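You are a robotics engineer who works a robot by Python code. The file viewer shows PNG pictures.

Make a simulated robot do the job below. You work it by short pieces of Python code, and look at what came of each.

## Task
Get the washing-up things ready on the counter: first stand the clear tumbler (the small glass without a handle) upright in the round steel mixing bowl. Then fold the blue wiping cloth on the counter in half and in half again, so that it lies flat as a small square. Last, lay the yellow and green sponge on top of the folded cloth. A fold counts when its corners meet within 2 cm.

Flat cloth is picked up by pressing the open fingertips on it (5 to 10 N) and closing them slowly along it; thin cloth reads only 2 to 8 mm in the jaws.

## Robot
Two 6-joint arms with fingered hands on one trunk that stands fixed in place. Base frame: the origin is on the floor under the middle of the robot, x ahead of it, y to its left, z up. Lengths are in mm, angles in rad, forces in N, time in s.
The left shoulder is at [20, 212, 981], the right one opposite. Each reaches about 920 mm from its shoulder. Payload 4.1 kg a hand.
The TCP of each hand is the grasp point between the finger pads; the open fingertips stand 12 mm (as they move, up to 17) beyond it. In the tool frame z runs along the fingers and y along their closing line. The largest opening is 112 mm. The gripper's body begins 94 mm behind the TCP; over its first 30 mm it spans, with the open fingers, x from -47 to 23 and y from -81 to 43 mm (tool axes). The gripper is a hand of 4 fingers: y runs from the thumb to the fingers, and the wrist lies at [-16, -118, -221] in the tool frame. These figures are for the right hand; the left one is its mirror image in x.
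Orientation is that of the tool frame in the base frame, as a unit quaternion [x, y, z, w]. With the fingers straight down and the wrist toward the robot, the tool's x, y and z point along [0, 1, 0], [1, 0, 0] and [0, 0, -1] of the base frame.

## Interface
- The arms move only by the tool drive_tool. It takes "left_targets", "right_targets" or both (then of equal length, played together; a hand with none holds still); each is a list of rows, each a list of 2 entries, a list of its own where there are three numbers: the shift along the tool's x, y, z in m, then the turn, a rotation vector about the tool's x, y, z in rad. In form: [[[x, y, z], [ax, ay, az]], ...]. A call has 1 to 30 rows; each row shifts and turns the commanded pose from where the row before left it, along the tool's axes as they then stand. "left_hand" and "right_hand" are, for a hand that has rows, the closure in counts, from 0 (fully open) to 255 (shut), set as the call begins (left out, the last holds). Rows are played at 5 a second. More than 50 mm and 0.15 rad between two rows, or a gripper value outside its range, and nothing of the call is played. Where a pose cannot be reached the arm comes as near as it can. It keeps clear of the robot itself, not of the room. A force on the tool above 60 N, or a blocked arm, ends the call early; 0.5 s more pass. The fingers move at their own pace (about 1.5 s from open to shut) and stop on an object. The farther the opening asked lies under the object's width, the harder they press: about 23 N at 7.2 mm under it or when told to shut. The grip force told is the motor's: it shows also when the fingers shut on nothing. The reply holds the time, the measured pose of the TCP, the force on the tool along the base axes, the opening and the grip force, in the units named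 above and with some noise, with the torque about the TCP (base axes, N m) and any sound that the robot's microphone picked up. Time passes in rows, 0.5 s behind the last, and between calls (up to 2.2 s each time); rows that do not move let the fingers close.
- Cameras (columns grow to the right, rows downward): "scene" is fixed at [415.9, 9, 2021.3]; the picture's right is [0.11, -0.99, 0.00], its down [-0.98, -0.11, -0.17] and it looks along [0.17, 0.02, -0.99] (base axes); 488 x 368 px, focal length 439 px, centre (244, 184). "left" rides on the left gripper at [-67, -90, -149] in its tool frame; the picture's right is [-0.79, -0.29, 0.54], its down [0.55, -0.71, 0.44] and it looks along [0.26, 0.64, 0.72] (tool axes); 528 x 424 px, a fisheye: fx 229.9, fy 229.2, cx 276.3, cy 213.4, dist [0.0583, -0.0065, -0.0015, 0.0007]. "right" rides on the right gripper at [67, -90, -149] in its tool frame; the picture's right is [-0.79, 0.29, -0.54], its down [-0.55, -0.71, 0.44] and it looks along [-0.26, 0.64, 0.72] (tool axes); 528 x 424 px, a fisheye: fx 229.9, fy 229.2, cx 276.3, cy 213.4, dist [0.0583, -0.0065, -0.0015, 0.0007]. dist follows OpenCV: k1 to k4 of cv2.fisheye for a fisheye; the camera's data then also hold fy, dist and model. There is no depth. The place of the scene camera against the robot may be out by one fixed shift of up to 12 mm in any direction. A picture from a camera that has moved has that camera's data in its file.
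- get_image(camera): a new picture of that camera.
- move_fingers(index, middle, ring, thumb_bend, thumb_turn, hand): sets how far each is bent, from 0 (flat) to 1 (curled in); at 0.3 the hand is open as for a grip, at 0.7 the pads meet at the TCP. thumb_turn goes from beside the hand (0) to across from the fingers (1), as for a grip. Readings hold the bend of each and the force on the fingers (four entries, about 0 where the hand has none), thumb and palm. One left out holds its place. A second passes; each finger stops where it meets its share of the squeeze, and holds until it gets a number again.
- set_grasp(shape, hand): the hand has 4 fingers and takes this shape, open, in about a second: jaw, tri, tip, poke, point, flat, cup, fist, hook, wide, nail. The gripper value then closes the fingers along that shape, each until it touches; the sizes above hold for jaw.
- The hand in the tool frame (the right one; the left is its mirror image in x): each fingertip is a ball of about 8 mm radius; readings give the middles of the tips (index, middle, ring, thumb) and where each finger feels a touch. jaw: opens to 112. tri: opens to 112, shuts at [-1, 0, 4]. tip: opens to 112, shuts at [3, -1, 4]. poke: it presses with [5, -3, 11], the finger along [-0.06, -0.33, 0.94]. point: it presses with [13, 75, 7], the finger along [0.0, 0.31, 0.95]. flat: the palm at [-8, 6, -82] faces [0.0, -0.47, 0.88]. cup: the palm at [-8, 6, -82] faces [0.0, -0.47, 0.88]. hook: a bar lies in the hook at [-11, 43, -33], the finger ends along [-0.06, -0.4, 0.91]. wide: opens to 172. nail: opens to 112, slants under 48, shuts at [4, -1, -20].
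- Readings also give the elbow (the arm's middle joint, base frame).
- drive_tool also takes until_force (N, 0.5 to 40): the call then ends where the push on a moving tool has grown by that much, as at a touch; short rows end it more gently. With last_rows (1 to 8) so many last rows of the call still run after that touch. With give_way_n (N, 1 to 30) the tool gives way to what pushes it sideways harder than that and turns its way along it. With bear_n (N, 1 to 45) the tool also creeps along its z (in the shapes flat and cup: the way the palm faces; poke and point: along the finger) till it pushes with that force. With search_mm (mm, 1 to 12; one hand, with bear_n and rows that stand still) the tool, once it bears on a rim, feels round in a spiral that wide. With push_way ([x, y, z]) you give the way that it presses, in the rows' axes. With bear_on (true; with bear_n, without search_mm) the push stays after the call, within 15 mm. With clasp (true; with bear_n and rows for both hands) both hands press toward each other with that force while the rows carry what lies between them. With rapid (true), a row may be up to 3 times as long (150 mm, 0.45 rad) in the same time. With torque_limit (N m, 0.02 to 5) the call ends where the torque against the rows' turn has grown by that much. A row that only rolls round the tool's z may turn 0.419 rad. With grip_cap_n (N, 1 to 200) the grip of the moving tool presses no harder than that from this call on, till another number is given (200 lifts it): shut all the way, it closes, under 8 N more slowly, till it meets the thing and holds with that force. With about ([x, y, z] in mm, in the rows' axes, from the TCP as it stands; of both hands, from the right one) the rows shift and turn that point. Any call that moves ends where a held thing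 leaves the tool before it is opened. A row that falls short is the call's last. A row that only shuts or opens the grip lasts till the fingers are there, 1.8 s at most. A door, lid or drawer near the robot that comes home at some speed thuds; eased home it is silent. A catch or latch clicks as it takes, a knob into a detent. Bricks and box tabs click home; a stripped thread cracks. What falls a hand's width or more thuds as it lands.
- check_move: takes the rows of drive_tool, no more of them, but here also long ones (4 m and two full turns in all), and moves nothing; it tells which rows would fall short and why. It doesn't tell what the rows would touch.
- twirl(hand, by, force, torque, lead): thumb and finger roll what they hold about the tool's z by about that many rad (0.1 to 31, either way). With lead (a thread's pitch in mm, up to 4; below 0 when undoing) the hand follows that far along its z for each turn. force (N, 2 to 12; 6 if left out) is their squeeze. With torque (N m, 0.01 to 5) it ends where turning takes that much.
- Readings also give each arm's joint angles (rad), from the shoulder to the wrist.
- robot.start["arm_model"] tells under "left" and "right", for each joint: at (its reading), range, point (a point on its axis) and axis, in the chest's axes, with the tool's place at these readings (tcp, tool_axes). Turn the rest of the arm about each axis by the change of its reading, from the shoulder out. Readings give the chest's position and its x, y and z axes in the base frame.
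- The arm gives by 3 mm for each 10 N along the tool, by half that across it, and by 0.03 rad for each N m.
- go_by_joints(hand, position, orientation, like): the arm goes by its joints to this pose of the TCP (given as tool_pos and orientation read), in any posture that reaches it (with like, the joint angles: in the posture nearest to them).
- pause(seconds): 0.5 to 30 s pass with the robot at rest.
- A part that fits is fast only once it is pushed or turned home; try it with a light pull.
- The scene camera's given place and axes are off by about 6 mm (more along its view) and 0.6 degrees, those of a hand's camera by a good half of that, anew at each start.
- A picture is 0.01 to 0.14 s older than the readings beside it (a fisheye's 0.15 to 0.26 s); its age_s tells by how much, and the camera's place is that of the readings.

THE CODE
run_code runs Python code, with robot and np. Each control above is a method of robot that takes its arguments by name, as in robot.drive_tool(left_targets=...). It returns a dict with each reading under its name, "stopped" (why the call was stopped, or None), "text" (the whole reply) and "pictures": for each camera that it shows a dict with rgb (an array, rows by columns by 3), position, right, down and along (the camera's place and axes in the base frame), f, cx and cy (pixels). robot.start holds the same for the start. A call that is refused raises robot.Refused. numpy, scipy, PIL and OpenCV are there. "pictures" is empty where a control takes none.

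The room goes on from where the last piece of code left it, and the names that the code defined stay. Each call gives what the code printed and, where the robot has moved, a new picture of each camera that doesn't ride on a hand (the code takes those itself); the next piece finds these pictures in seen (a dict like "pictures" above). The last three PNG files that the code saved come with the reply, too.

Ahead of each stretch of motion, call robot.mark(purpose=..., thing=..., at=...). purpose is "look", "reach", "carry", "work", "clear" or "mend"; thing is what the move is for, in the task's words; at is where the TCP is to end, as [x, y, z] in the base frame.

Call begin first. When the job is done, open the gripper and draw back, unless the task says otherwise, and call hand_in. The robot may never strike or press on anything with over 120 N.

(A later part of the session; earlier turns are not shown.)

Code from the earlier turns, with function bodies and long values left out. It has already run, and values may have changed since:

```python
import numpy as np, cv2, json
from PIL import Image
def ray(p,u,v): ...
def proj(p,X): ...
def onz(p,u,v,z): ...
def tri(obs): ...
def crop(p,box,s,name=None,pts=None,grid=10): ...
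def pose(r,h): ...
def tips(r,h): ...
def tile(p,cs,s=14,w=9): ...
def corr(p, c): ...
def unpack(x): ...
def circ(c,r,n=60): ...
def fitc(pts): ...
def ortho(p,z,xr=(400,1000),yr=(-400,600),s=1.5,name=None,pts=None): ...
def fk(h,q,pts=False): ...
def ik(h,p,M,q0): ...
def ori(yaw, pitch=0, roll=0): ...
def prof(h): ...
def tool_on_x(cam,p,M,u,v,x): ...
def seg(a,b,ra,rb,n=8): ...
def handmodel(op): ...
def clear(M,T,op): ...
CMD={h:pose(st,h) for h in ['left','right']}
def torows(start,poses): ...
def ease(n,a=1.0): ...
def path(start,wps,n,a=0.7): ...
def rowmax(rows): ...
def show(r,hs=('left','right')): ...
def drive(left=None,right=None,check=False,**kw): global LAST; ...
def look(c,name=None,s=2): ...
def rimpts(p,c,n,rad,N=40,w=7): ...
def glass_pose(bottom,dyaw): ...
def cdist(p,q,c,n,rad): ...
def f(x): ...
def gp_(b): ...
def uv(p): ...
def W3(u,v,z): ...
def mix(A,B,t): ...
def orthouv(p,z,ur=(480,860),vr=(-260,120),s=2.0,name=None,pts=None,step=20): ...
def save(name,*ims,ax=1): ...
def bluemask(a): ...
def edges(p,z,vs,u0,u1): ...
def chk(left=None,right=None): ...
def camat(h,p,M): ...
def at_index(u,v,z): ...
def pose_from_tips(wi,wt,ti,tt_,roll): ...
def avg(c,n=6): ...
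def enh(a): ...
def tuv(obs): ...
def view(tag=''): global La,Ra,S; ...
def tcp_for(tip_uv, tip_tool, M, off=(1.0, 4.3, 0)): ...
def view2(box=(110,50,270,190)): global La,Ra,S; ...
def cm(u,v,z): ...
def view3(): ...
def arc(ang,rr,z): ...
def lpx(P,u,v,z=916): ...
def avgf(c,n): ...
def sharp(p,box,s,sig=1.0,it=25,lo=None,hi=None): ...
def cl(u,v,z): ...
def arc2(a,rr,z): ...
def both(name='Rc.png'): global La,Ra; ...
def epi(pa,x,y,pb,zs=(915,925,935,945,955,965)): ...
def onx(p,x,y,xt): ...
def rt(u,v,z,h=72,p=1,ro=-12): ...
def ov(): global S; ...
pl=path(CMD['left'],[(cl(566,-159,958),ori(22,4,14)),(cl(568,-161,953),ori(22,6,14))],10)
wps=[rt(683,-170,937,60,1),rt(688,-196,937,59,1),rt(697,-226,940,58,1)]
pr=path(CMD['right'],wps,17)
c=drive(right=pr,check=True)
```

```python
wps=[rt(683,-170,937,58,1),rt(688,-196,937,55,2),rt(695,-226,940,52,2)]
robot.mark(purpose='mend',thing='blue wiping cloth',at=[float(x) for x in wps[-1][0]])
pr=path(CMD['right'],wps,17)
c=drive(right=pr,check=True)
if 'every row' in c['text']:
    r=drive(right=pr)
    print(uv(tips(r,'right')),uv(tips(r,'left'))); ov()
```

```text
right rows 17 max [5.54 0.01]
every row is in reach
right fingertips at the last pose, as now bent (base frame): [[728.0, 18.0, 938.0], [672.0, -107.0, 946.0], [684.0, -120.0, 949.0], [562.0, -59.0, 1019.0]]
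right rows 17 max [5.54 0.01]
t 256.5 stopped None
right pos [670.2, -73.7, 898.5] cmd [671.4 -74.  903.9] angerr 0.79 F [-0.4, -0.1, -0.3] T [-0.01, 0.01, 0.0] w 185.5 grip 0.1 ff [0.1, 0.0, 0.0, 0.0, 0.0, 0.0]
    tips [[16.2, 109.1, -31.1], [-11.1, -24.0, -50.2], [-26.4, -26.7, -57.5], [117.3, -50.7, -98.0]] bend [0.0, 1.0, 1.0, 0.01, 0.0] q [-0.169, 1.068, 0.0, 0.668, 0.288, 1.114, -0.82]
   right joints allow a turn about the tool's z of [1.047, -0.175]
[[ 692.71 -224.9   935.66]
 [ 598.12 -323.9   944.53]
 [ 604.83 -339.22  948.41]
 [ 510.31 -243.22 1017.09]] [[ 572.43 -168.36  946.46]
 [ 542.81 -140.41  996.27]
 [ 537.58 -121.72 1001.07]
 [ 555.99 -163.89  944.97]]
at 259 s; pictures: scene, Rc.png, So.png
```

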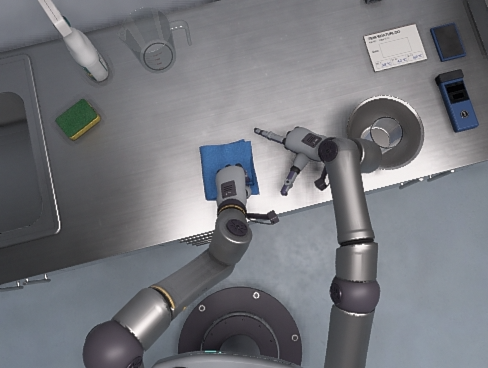

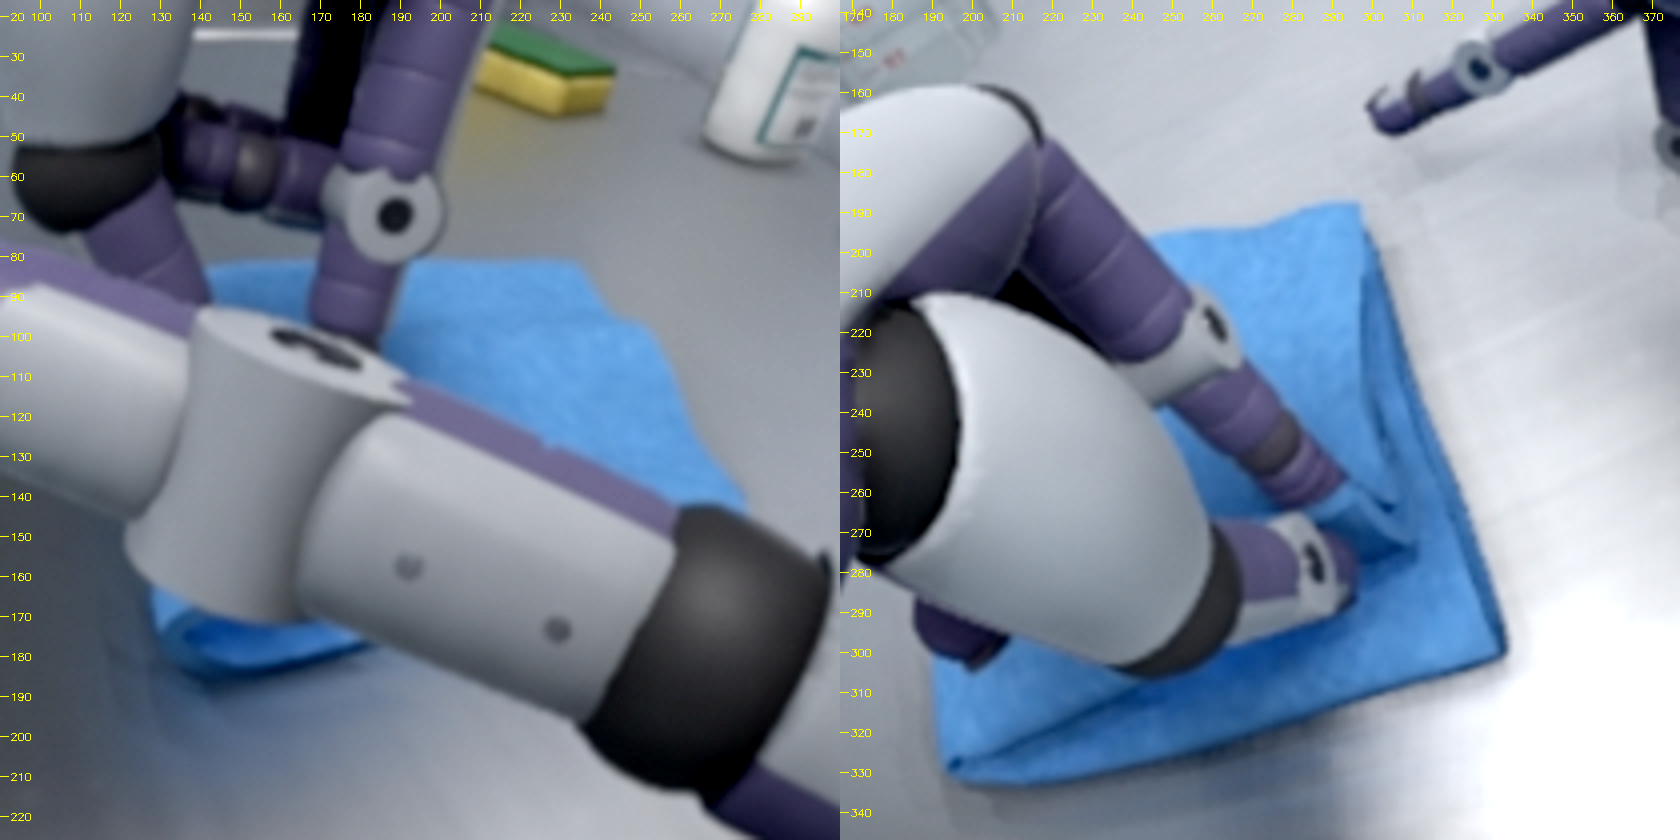

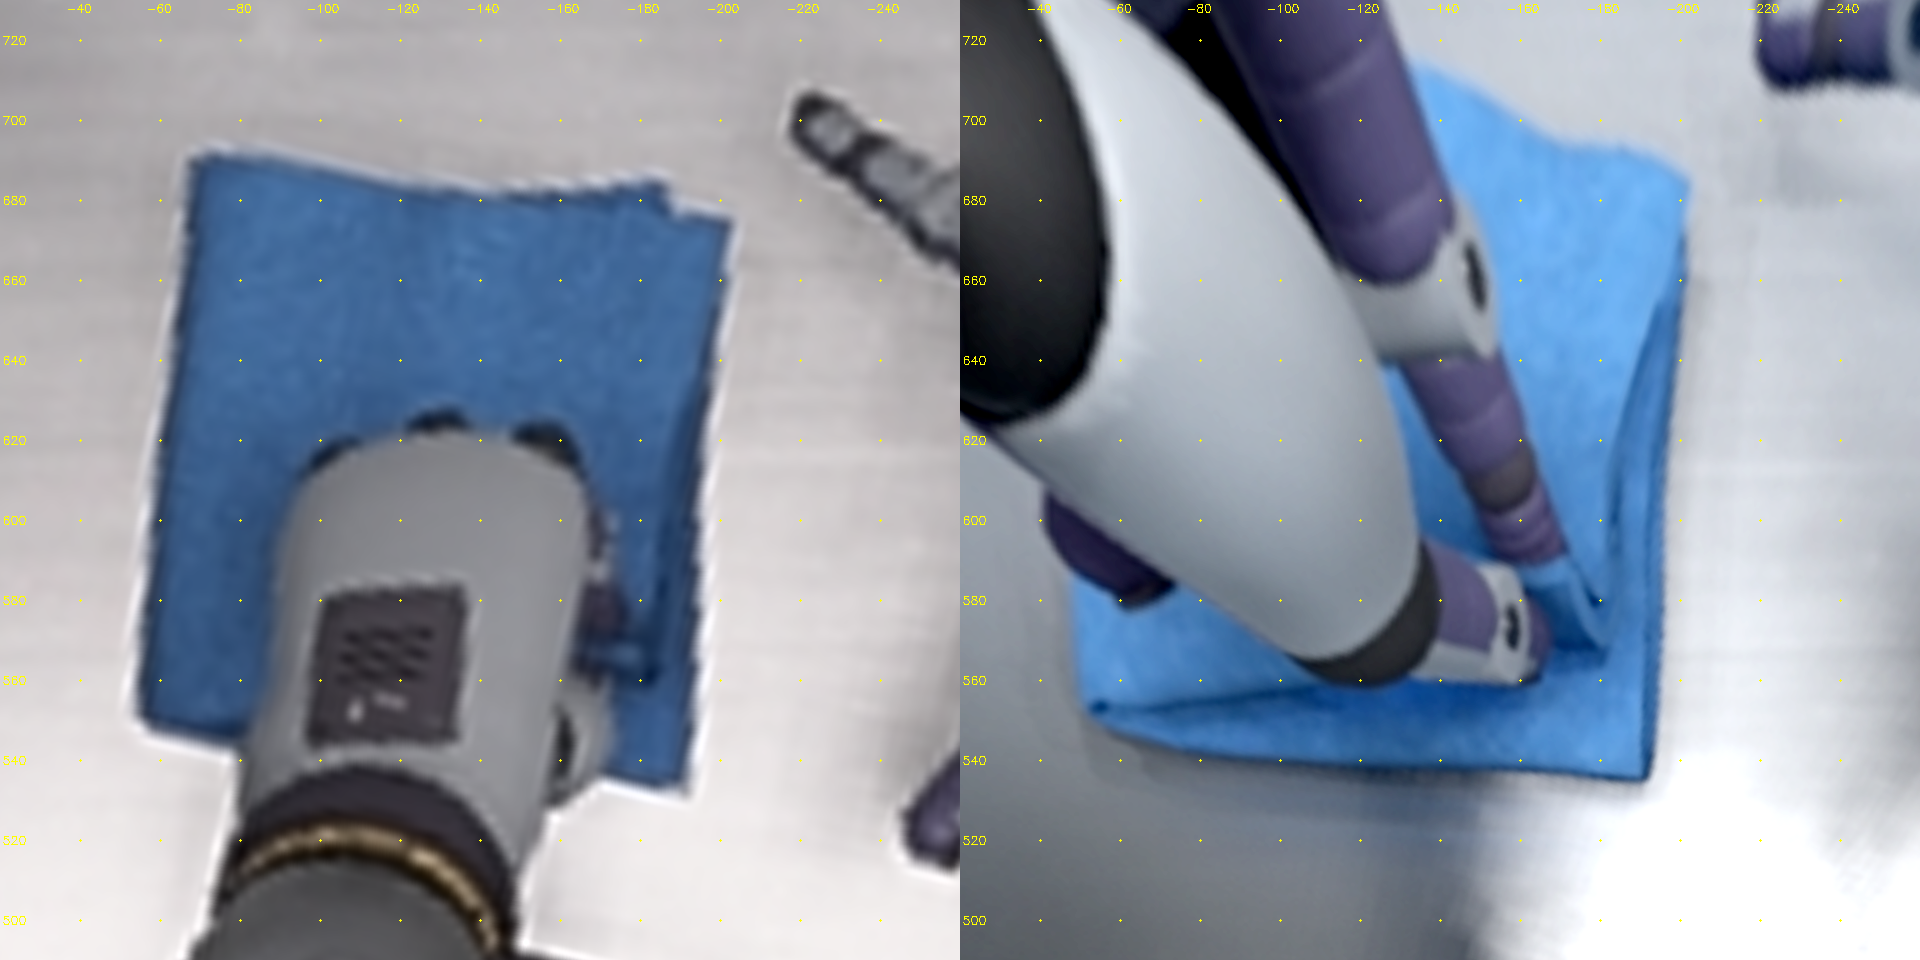

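```python
Ra=avgf('right',10); La=avgf('left',20); S=avgf('scene',24)
save('Rc.png',sharp(La,(240,175,330,265),10,0.8,hi=175),enh(crop(La,(240,175,330,265),10)))
save('So.png',sharp(S,(195,128,267,208),12,0.7,12,lo=50,hi=125),crop(S,(195,128,267,208),12))
Image.fromarray(sharp(Ra,(180,65,300,155),10,1.0,hi=180)).save('Lc.png')
```

```text
at 259 s; pictures: Rc.png, So.png, Lc.png
```

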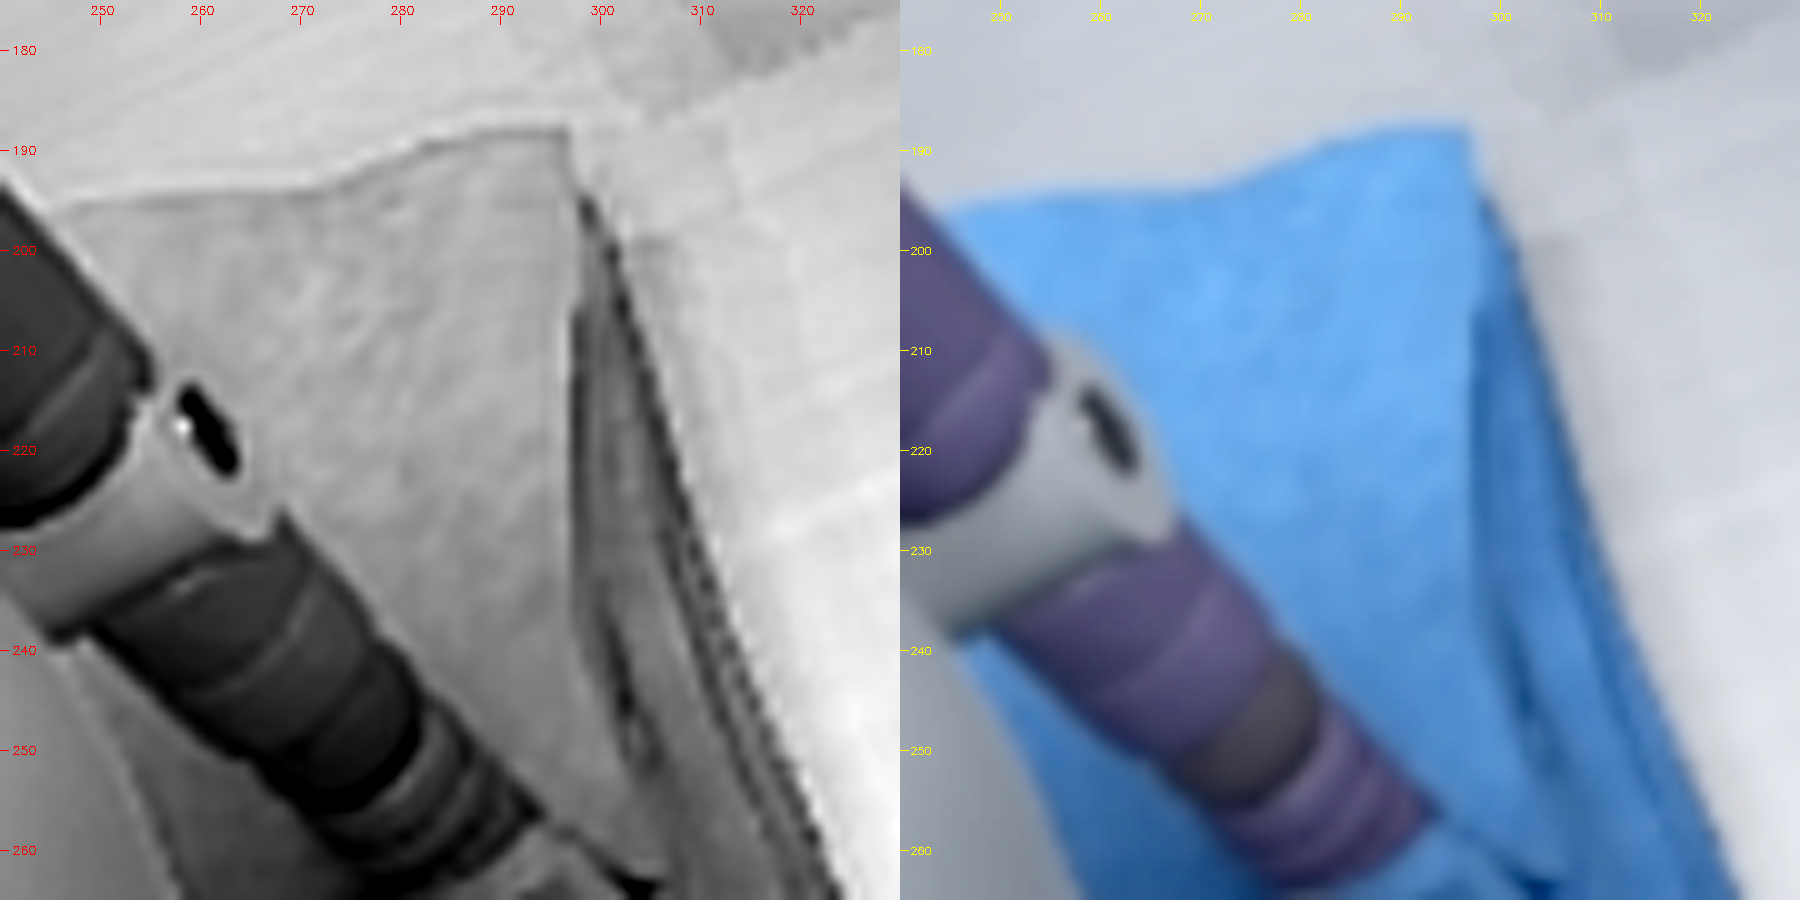

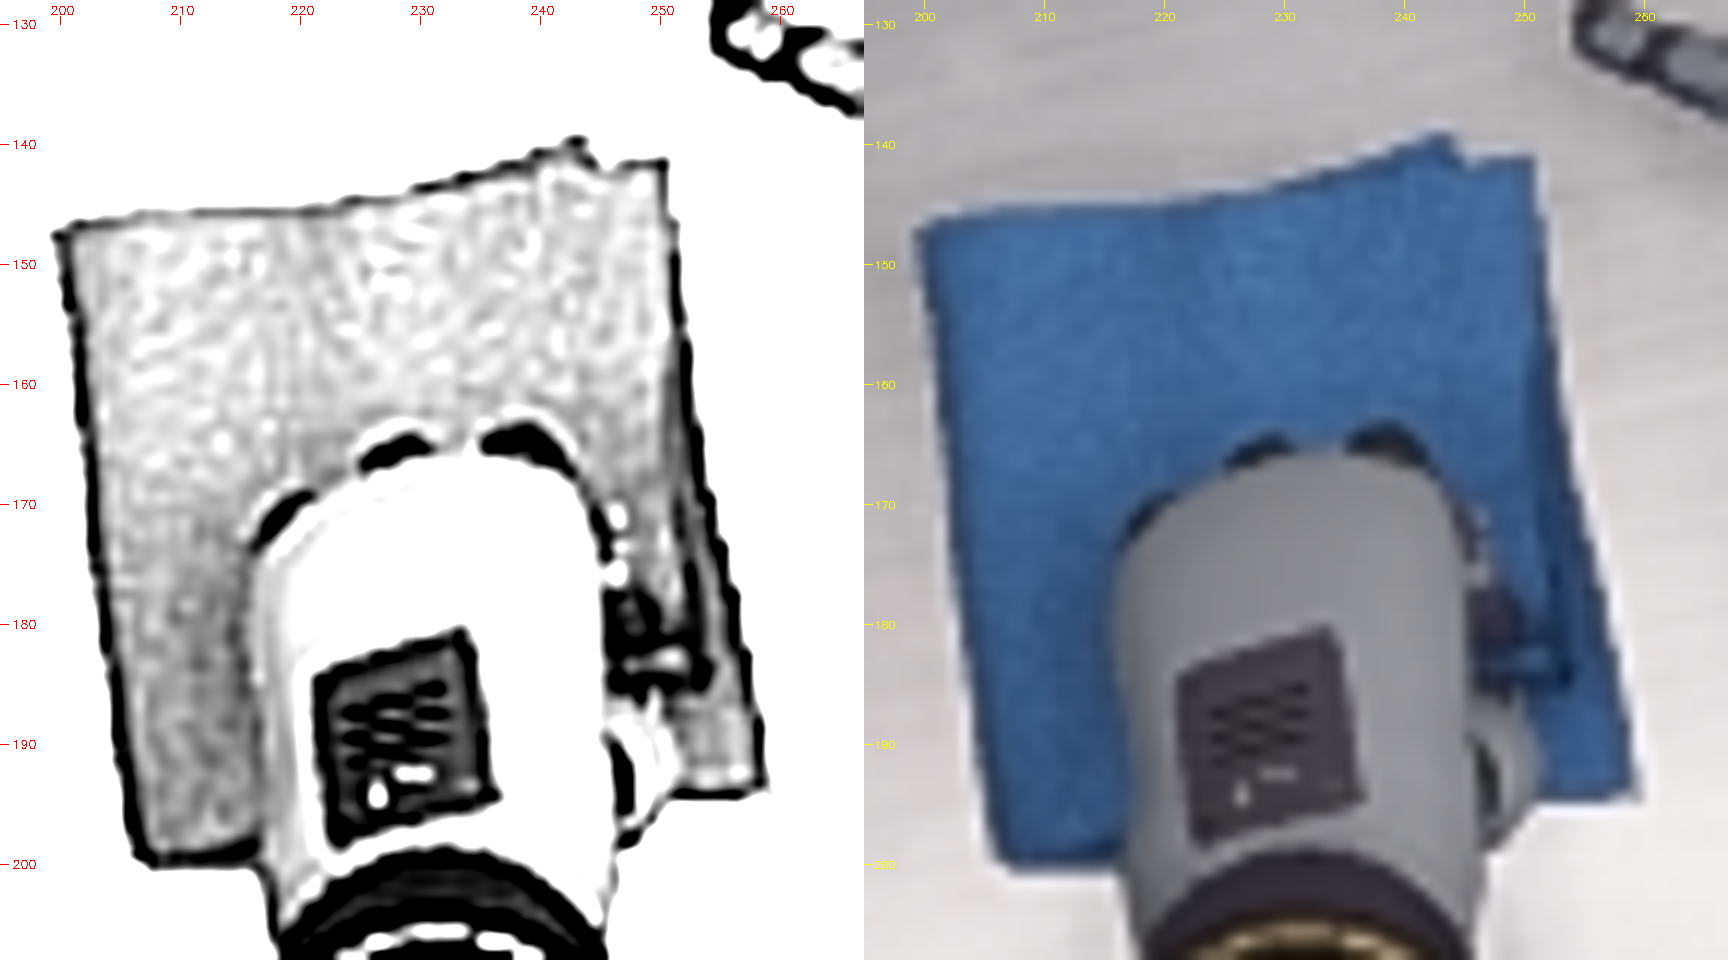

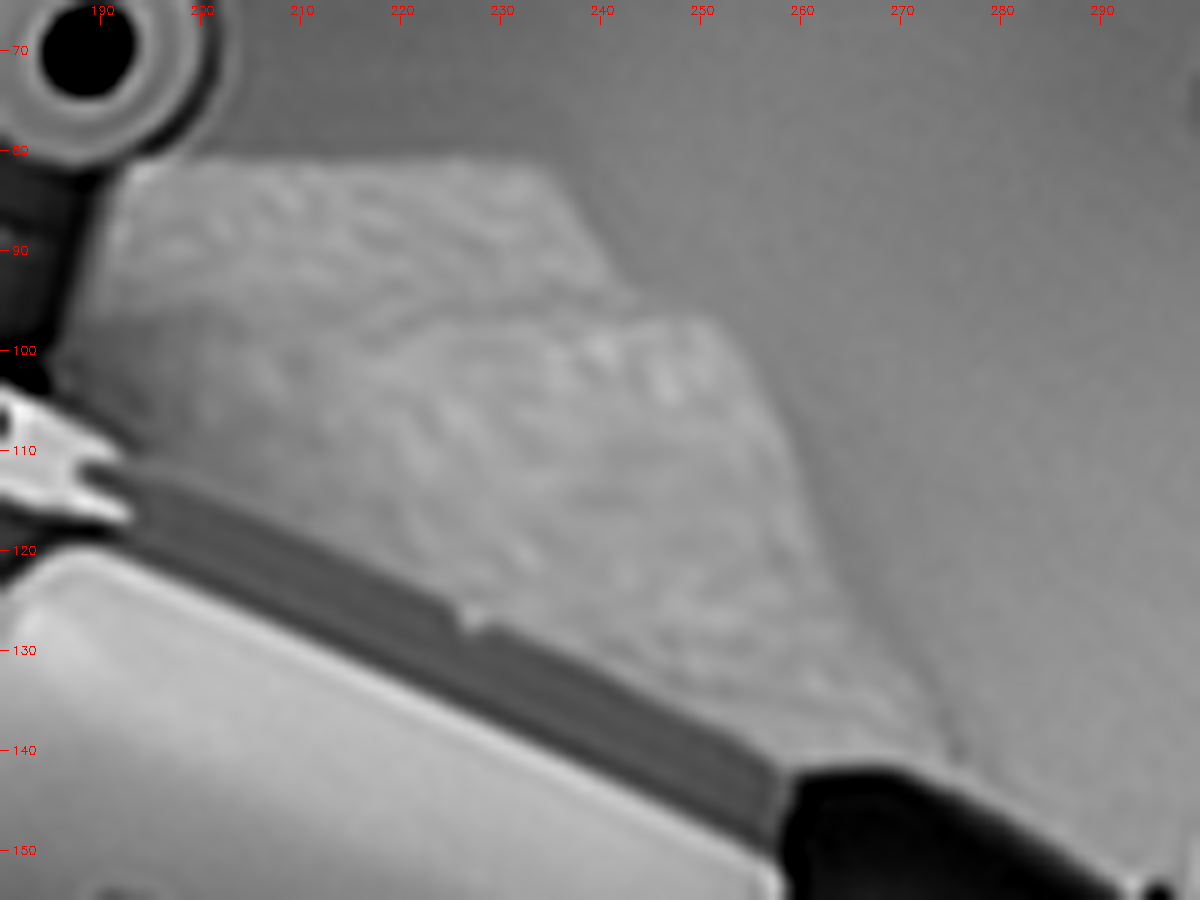

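```python
S1=S; La1=La
robot.mark(purpose='mend',thing='blue wiping cloth',at=[float(x) for x in W3(562,-157,966)])
pl=path(CMD['left'],[(cl(567,-158,963),ori(22,6,12)),(cl(562,-157,966),ori(22,6,10))],6)
r=drive(left=pl)
def sv():
    global S,La
    S=avgf('scene',12); La=avgf('left',6)
    save('So.png',enh(orthouv(S,920,(520,710),(-230,-40),5,step=10)),enh(orthouv(La,920,(520,710),(-230,-40),5,step=10)))
sv()
```

```text
left rows 6 max [3.71 0.02]
t 260.2 stopped None
left pos [582.9, 38.3, 964.6] cmd [583.2  39.6 964. ] angerr 0.31 F [-0.1, 0.4, 0.4] T [-0.03, -0.01, 0.07] w 0.0 grip 9.8 ff [0.1, 0.1, 0.0, 0.1, 0.0, 0.1]
    tips [[-5.3, 3.2, 5.0], [10.5, -20.0, -52.9], [27.6, -23.9, -62.5], [0.3, -14.3, 3.2]] bend [0.7, 1.0, 1.0, 0.7, 1.0] q [-0.504, 0.574, 0.0, 1.979, -1.567, 0.703, 2.138]
   left joints allow a turn about the tool's z of [0.698, -1.745]
at 269 s; pictures: scene, So.png
```

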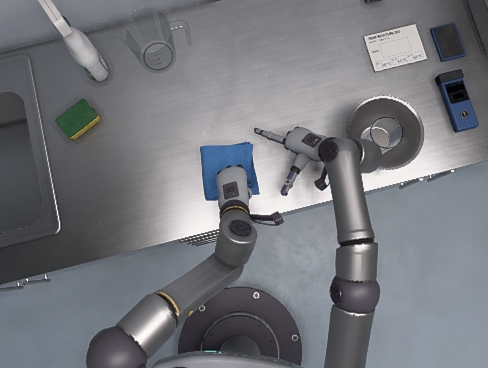

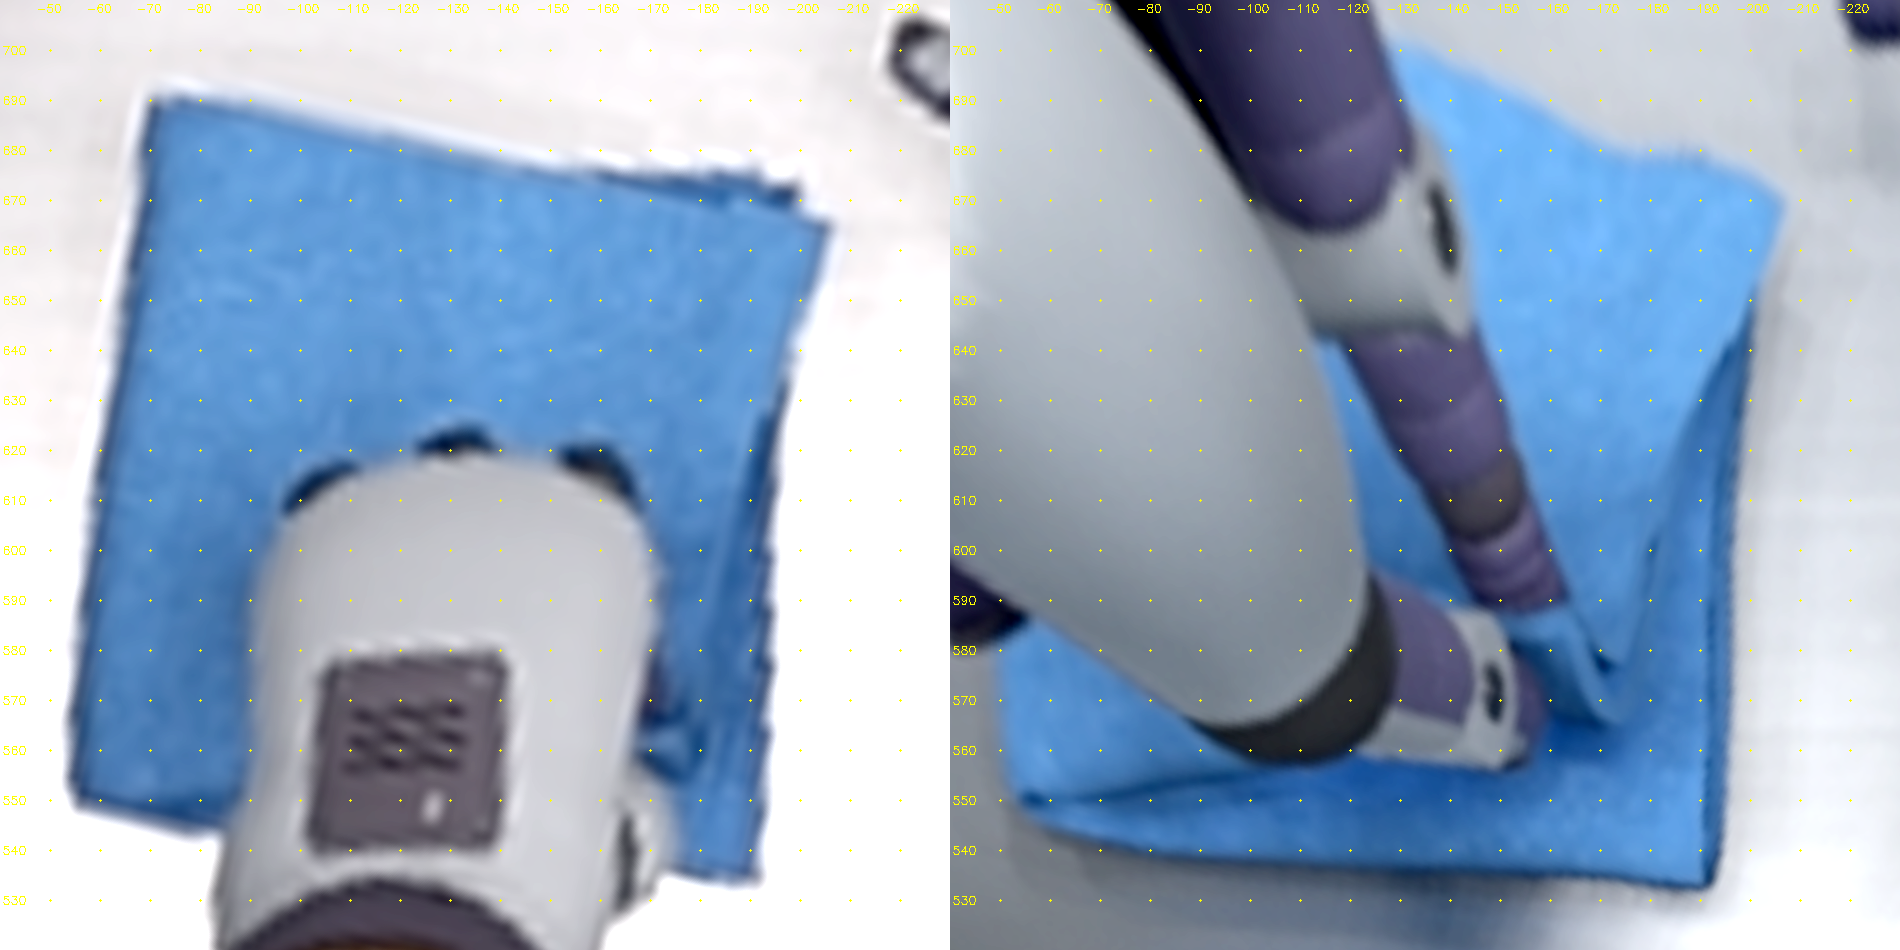

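```python
S=avgf('scene',30); La=avgf('left',16); Ra=avgf('right',8)
def sr(p,box,s,sig=0.7,it=10):
    x0,y0,x1,y1=box; m=8; out=[]
    for c in range(3):
        g=p['f32'][y0-m:y1+m,x0-m:x1+m,c].astype(np.float32)+1; e=g.copy()
        for i in range(it): e=e*cv2.GaussianBlur(g/np.maximum(cv2.GaussianBlur(e,(0,0),sig),1e-3),(0,0),sig)
        out.append(cv2.resize(e[m:-m,m:-m],None,fx=s,fy=s,interpolation=cv2.INTER_CUBIC))
    return np.clip(np.dstack(out),0,255).astype(np.uint8)
a=crop(S,(228,132,260,164),28); b=sr(S,(228,132,260,164),28,0.6,4)
save('So.png',a,np.clip(b.astype(float)*1.5,0,255).astype(np.uint8))
save('Rc.png',sharp(La,(240,165,330,255),10,0.8,hi=175),sharp(Ra,(200,65,290,155),10,1.0,hi=180))
```

```text
at 269 s; pictures: So.png, Rc.png
```

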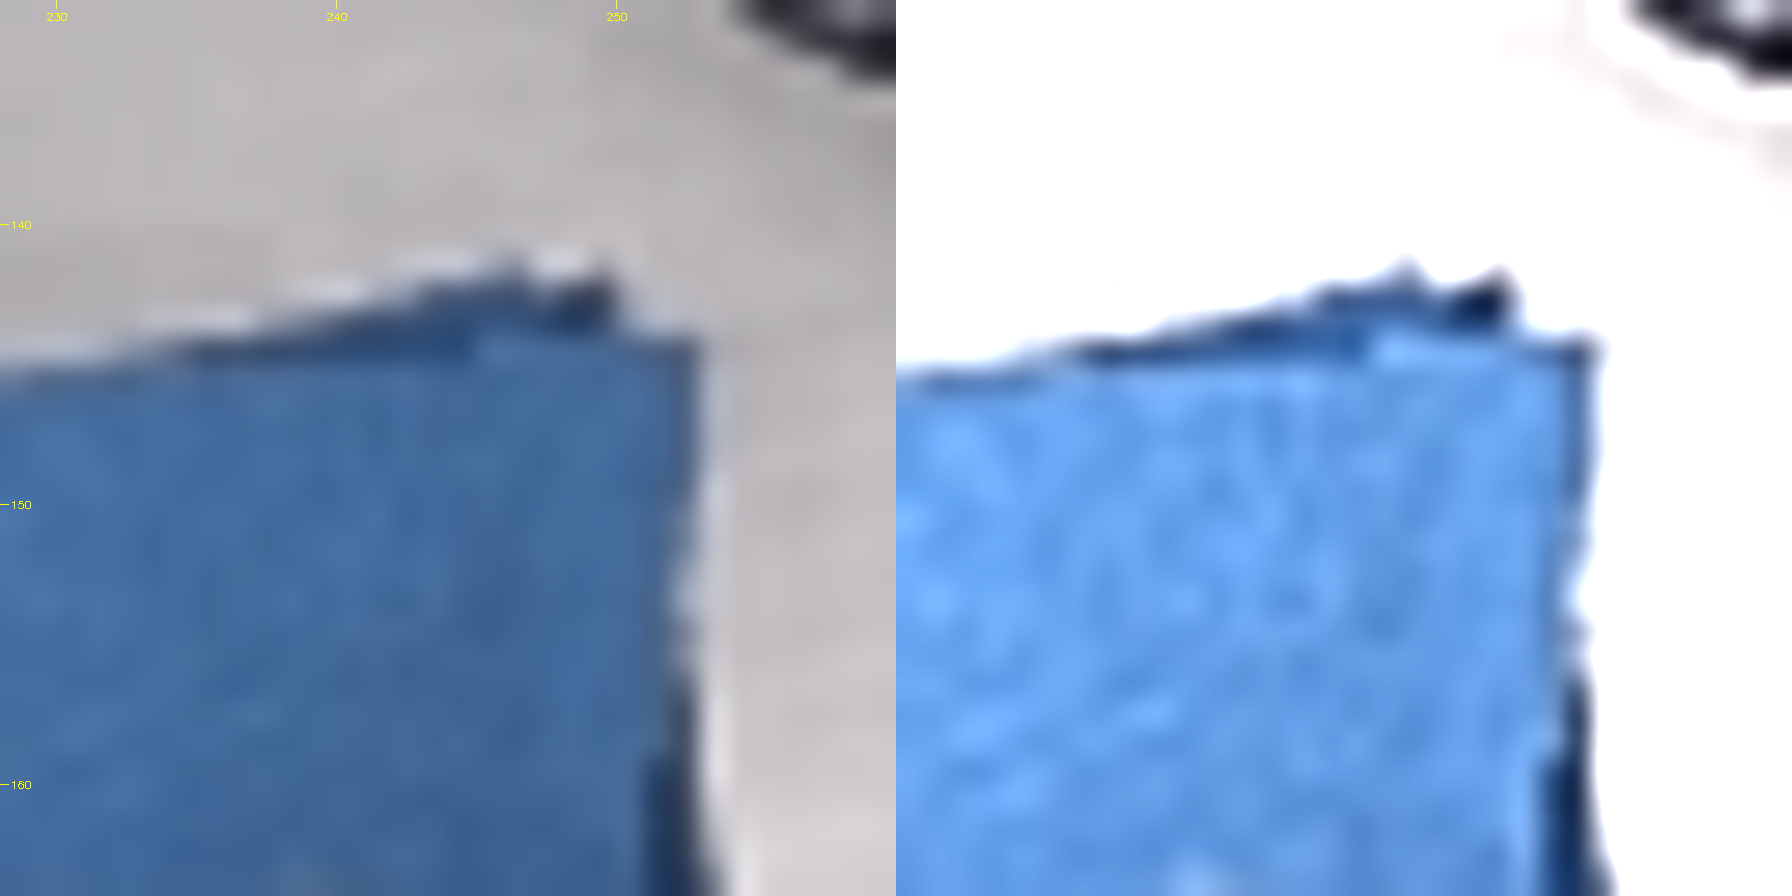

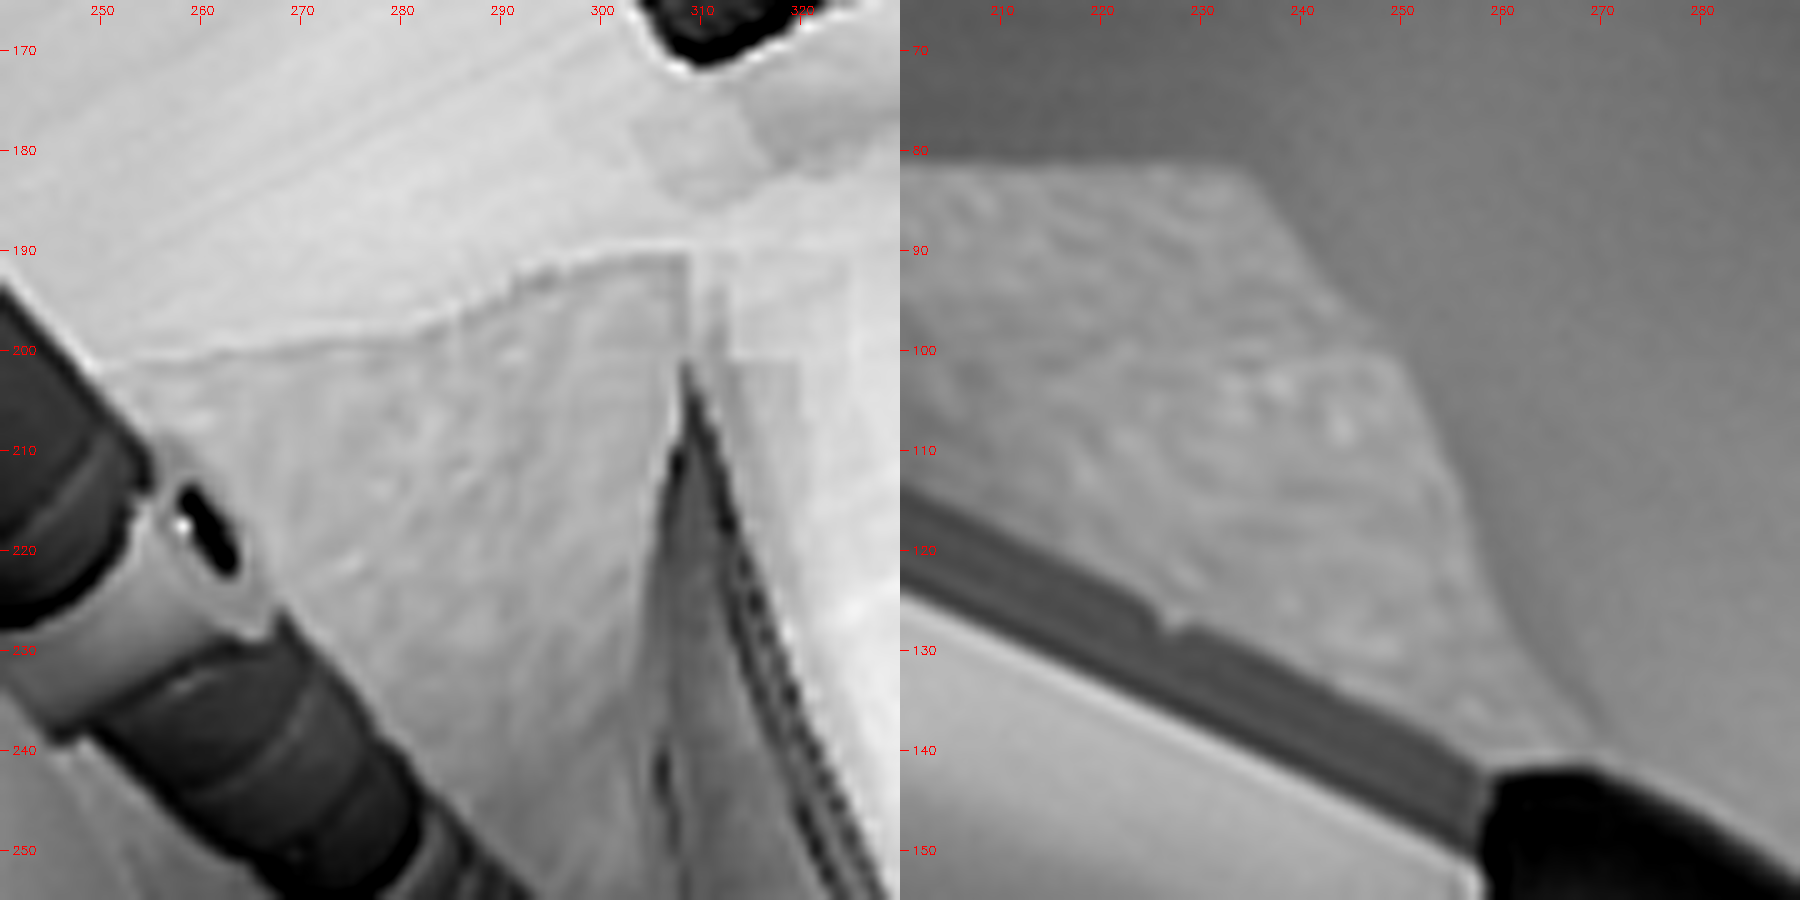

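```python
pO,MO=W3(580,-335,1005),ori(52,0,0)
robot.mark(purpose='clear',thing='blue wiping cloth',at=[float(x) for x in pO])
pr=path(CMD['right'],[(W3(598,-305,955),ori(52,1,-6)),(pO,MO)],12,a=0.5)
print([round(p[0][2]) for p in pr])
c=drive(right=pr,check=True)
k=[i for i,p in enumerate(pr) if p[0][2]>955][0]+1
r=drive(right=pr[:k])
robot.mark(purpose='mend',thing='blue wiping cloth',at=[float(x) for x in W3(560,-161,952)])
n=len(pr)-k+2
pl=path(CMD['left'],[(cl(560,-161,953),ori(22,12,6))],n)
r=drive(left=pl,right=pr[k:]+[pr[-1]]*2,right_hand=150)
print(uv(tips(r,'left')))
view3()
```

```text
[910, 917, 926, 936, 947, 958, 968, 978, 987, 995, 1001, 1005]
right rows 12 max [11.93  0.02]
every row is in reach
right fingertips at the last pose, as now bent (base frame): [[711.0, -26.0, 1032.0], [652.0, -149.0, 1051.0], [663.0, -161.0, 1058.0], [533.0, -91.0, 1099.0]]
right rows 6 max [11.82  0.02]
t 270.1 stopped None
right pos [665.9, -90.7, 955.2] cmd [665.  -90.3 957.9] angerr 0.76 F [0.1, 0.5, -0.2] T [0.01, 0.0, 0.03] w 185.6 grip 0.0 ff [0.0, 0.1, 0.0, 0.0, 0.0, 0.1]
    tips [[16.2, 109.1, -31.1], [-11.1, -24.0, -50.2], [-26.4, -26.7, -57.5], [117.3, -50.7, -98.0]] bend [0.0, 1.0, 1.0, 0.01, 0.0] q [-0.209, 0.93, 0.0, 0.782, 0.192, 1.068, -0.799]
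   right joints allow a turn about the tool's z of [0.873, -0.175]
left rows 8 max [2.36 0.02]
right rows 8 max [11.93  0.02]
t 272.1 stopped None
left pos [582.7, 34.6, 951.1] cmd [582.6  35.1 951. ] angerr 0.44 F [-0.1, 0.0, 0.2] T [0.02, 0.02, 0.01] w 0.0 grip 10.5 ff [0.0, 0.0, 0.0, 0.0, 0.0, 0.0]
    tips [[-5.3, 3.2, 5.0], [10.5, -20.0, -52.9], [27.6, -23.9, -62.5], [0.1, -12.5, 4.0]] bend [0.7, 1.0, 1.0, 0.7, 1.0] q [-0.531, 0.623, 0.0, 2.018, -1.712, 0.827, 2.271]
right pos [658.0, -122.4, 1000.6] cmd [ 658.3 -123.3 1005. ] angerr 0.32 F [-0.3, -0.2, -0.1] T [-0.01, -0.05, -0.01] w 45.9 grip 0.1 ff [0.0, 0.0, 0.0, 0.1, 0.0, 0.0]
    tips [[9.6, 29.9, 4.6], [-10.9, 31.0, 4.3], [-30.3, 31.4, 0.5], [-0.5, -32.2, 2.8]] bend [0.53, 0.53, 0.54, 0.54, 1.0] q [-0.225, 0.822, 0.0, 0.836, 0.101, 1.073, -0.789]
   left joints allow a turn about the tool's z of [0.873, -1.571]
   right joints allow a turn about the tool's z of [2.094, -0.175]
[[ 565.42 -166.5   947.42]
 [ 530.35 -146.43  997.5 ]
 [ 524.07 -128.71 1004.3 ]
 [ 549.7  -161.81  944.67]]
at 272 s; pictures: scene, Rc.png, So.png, Lc.png
```

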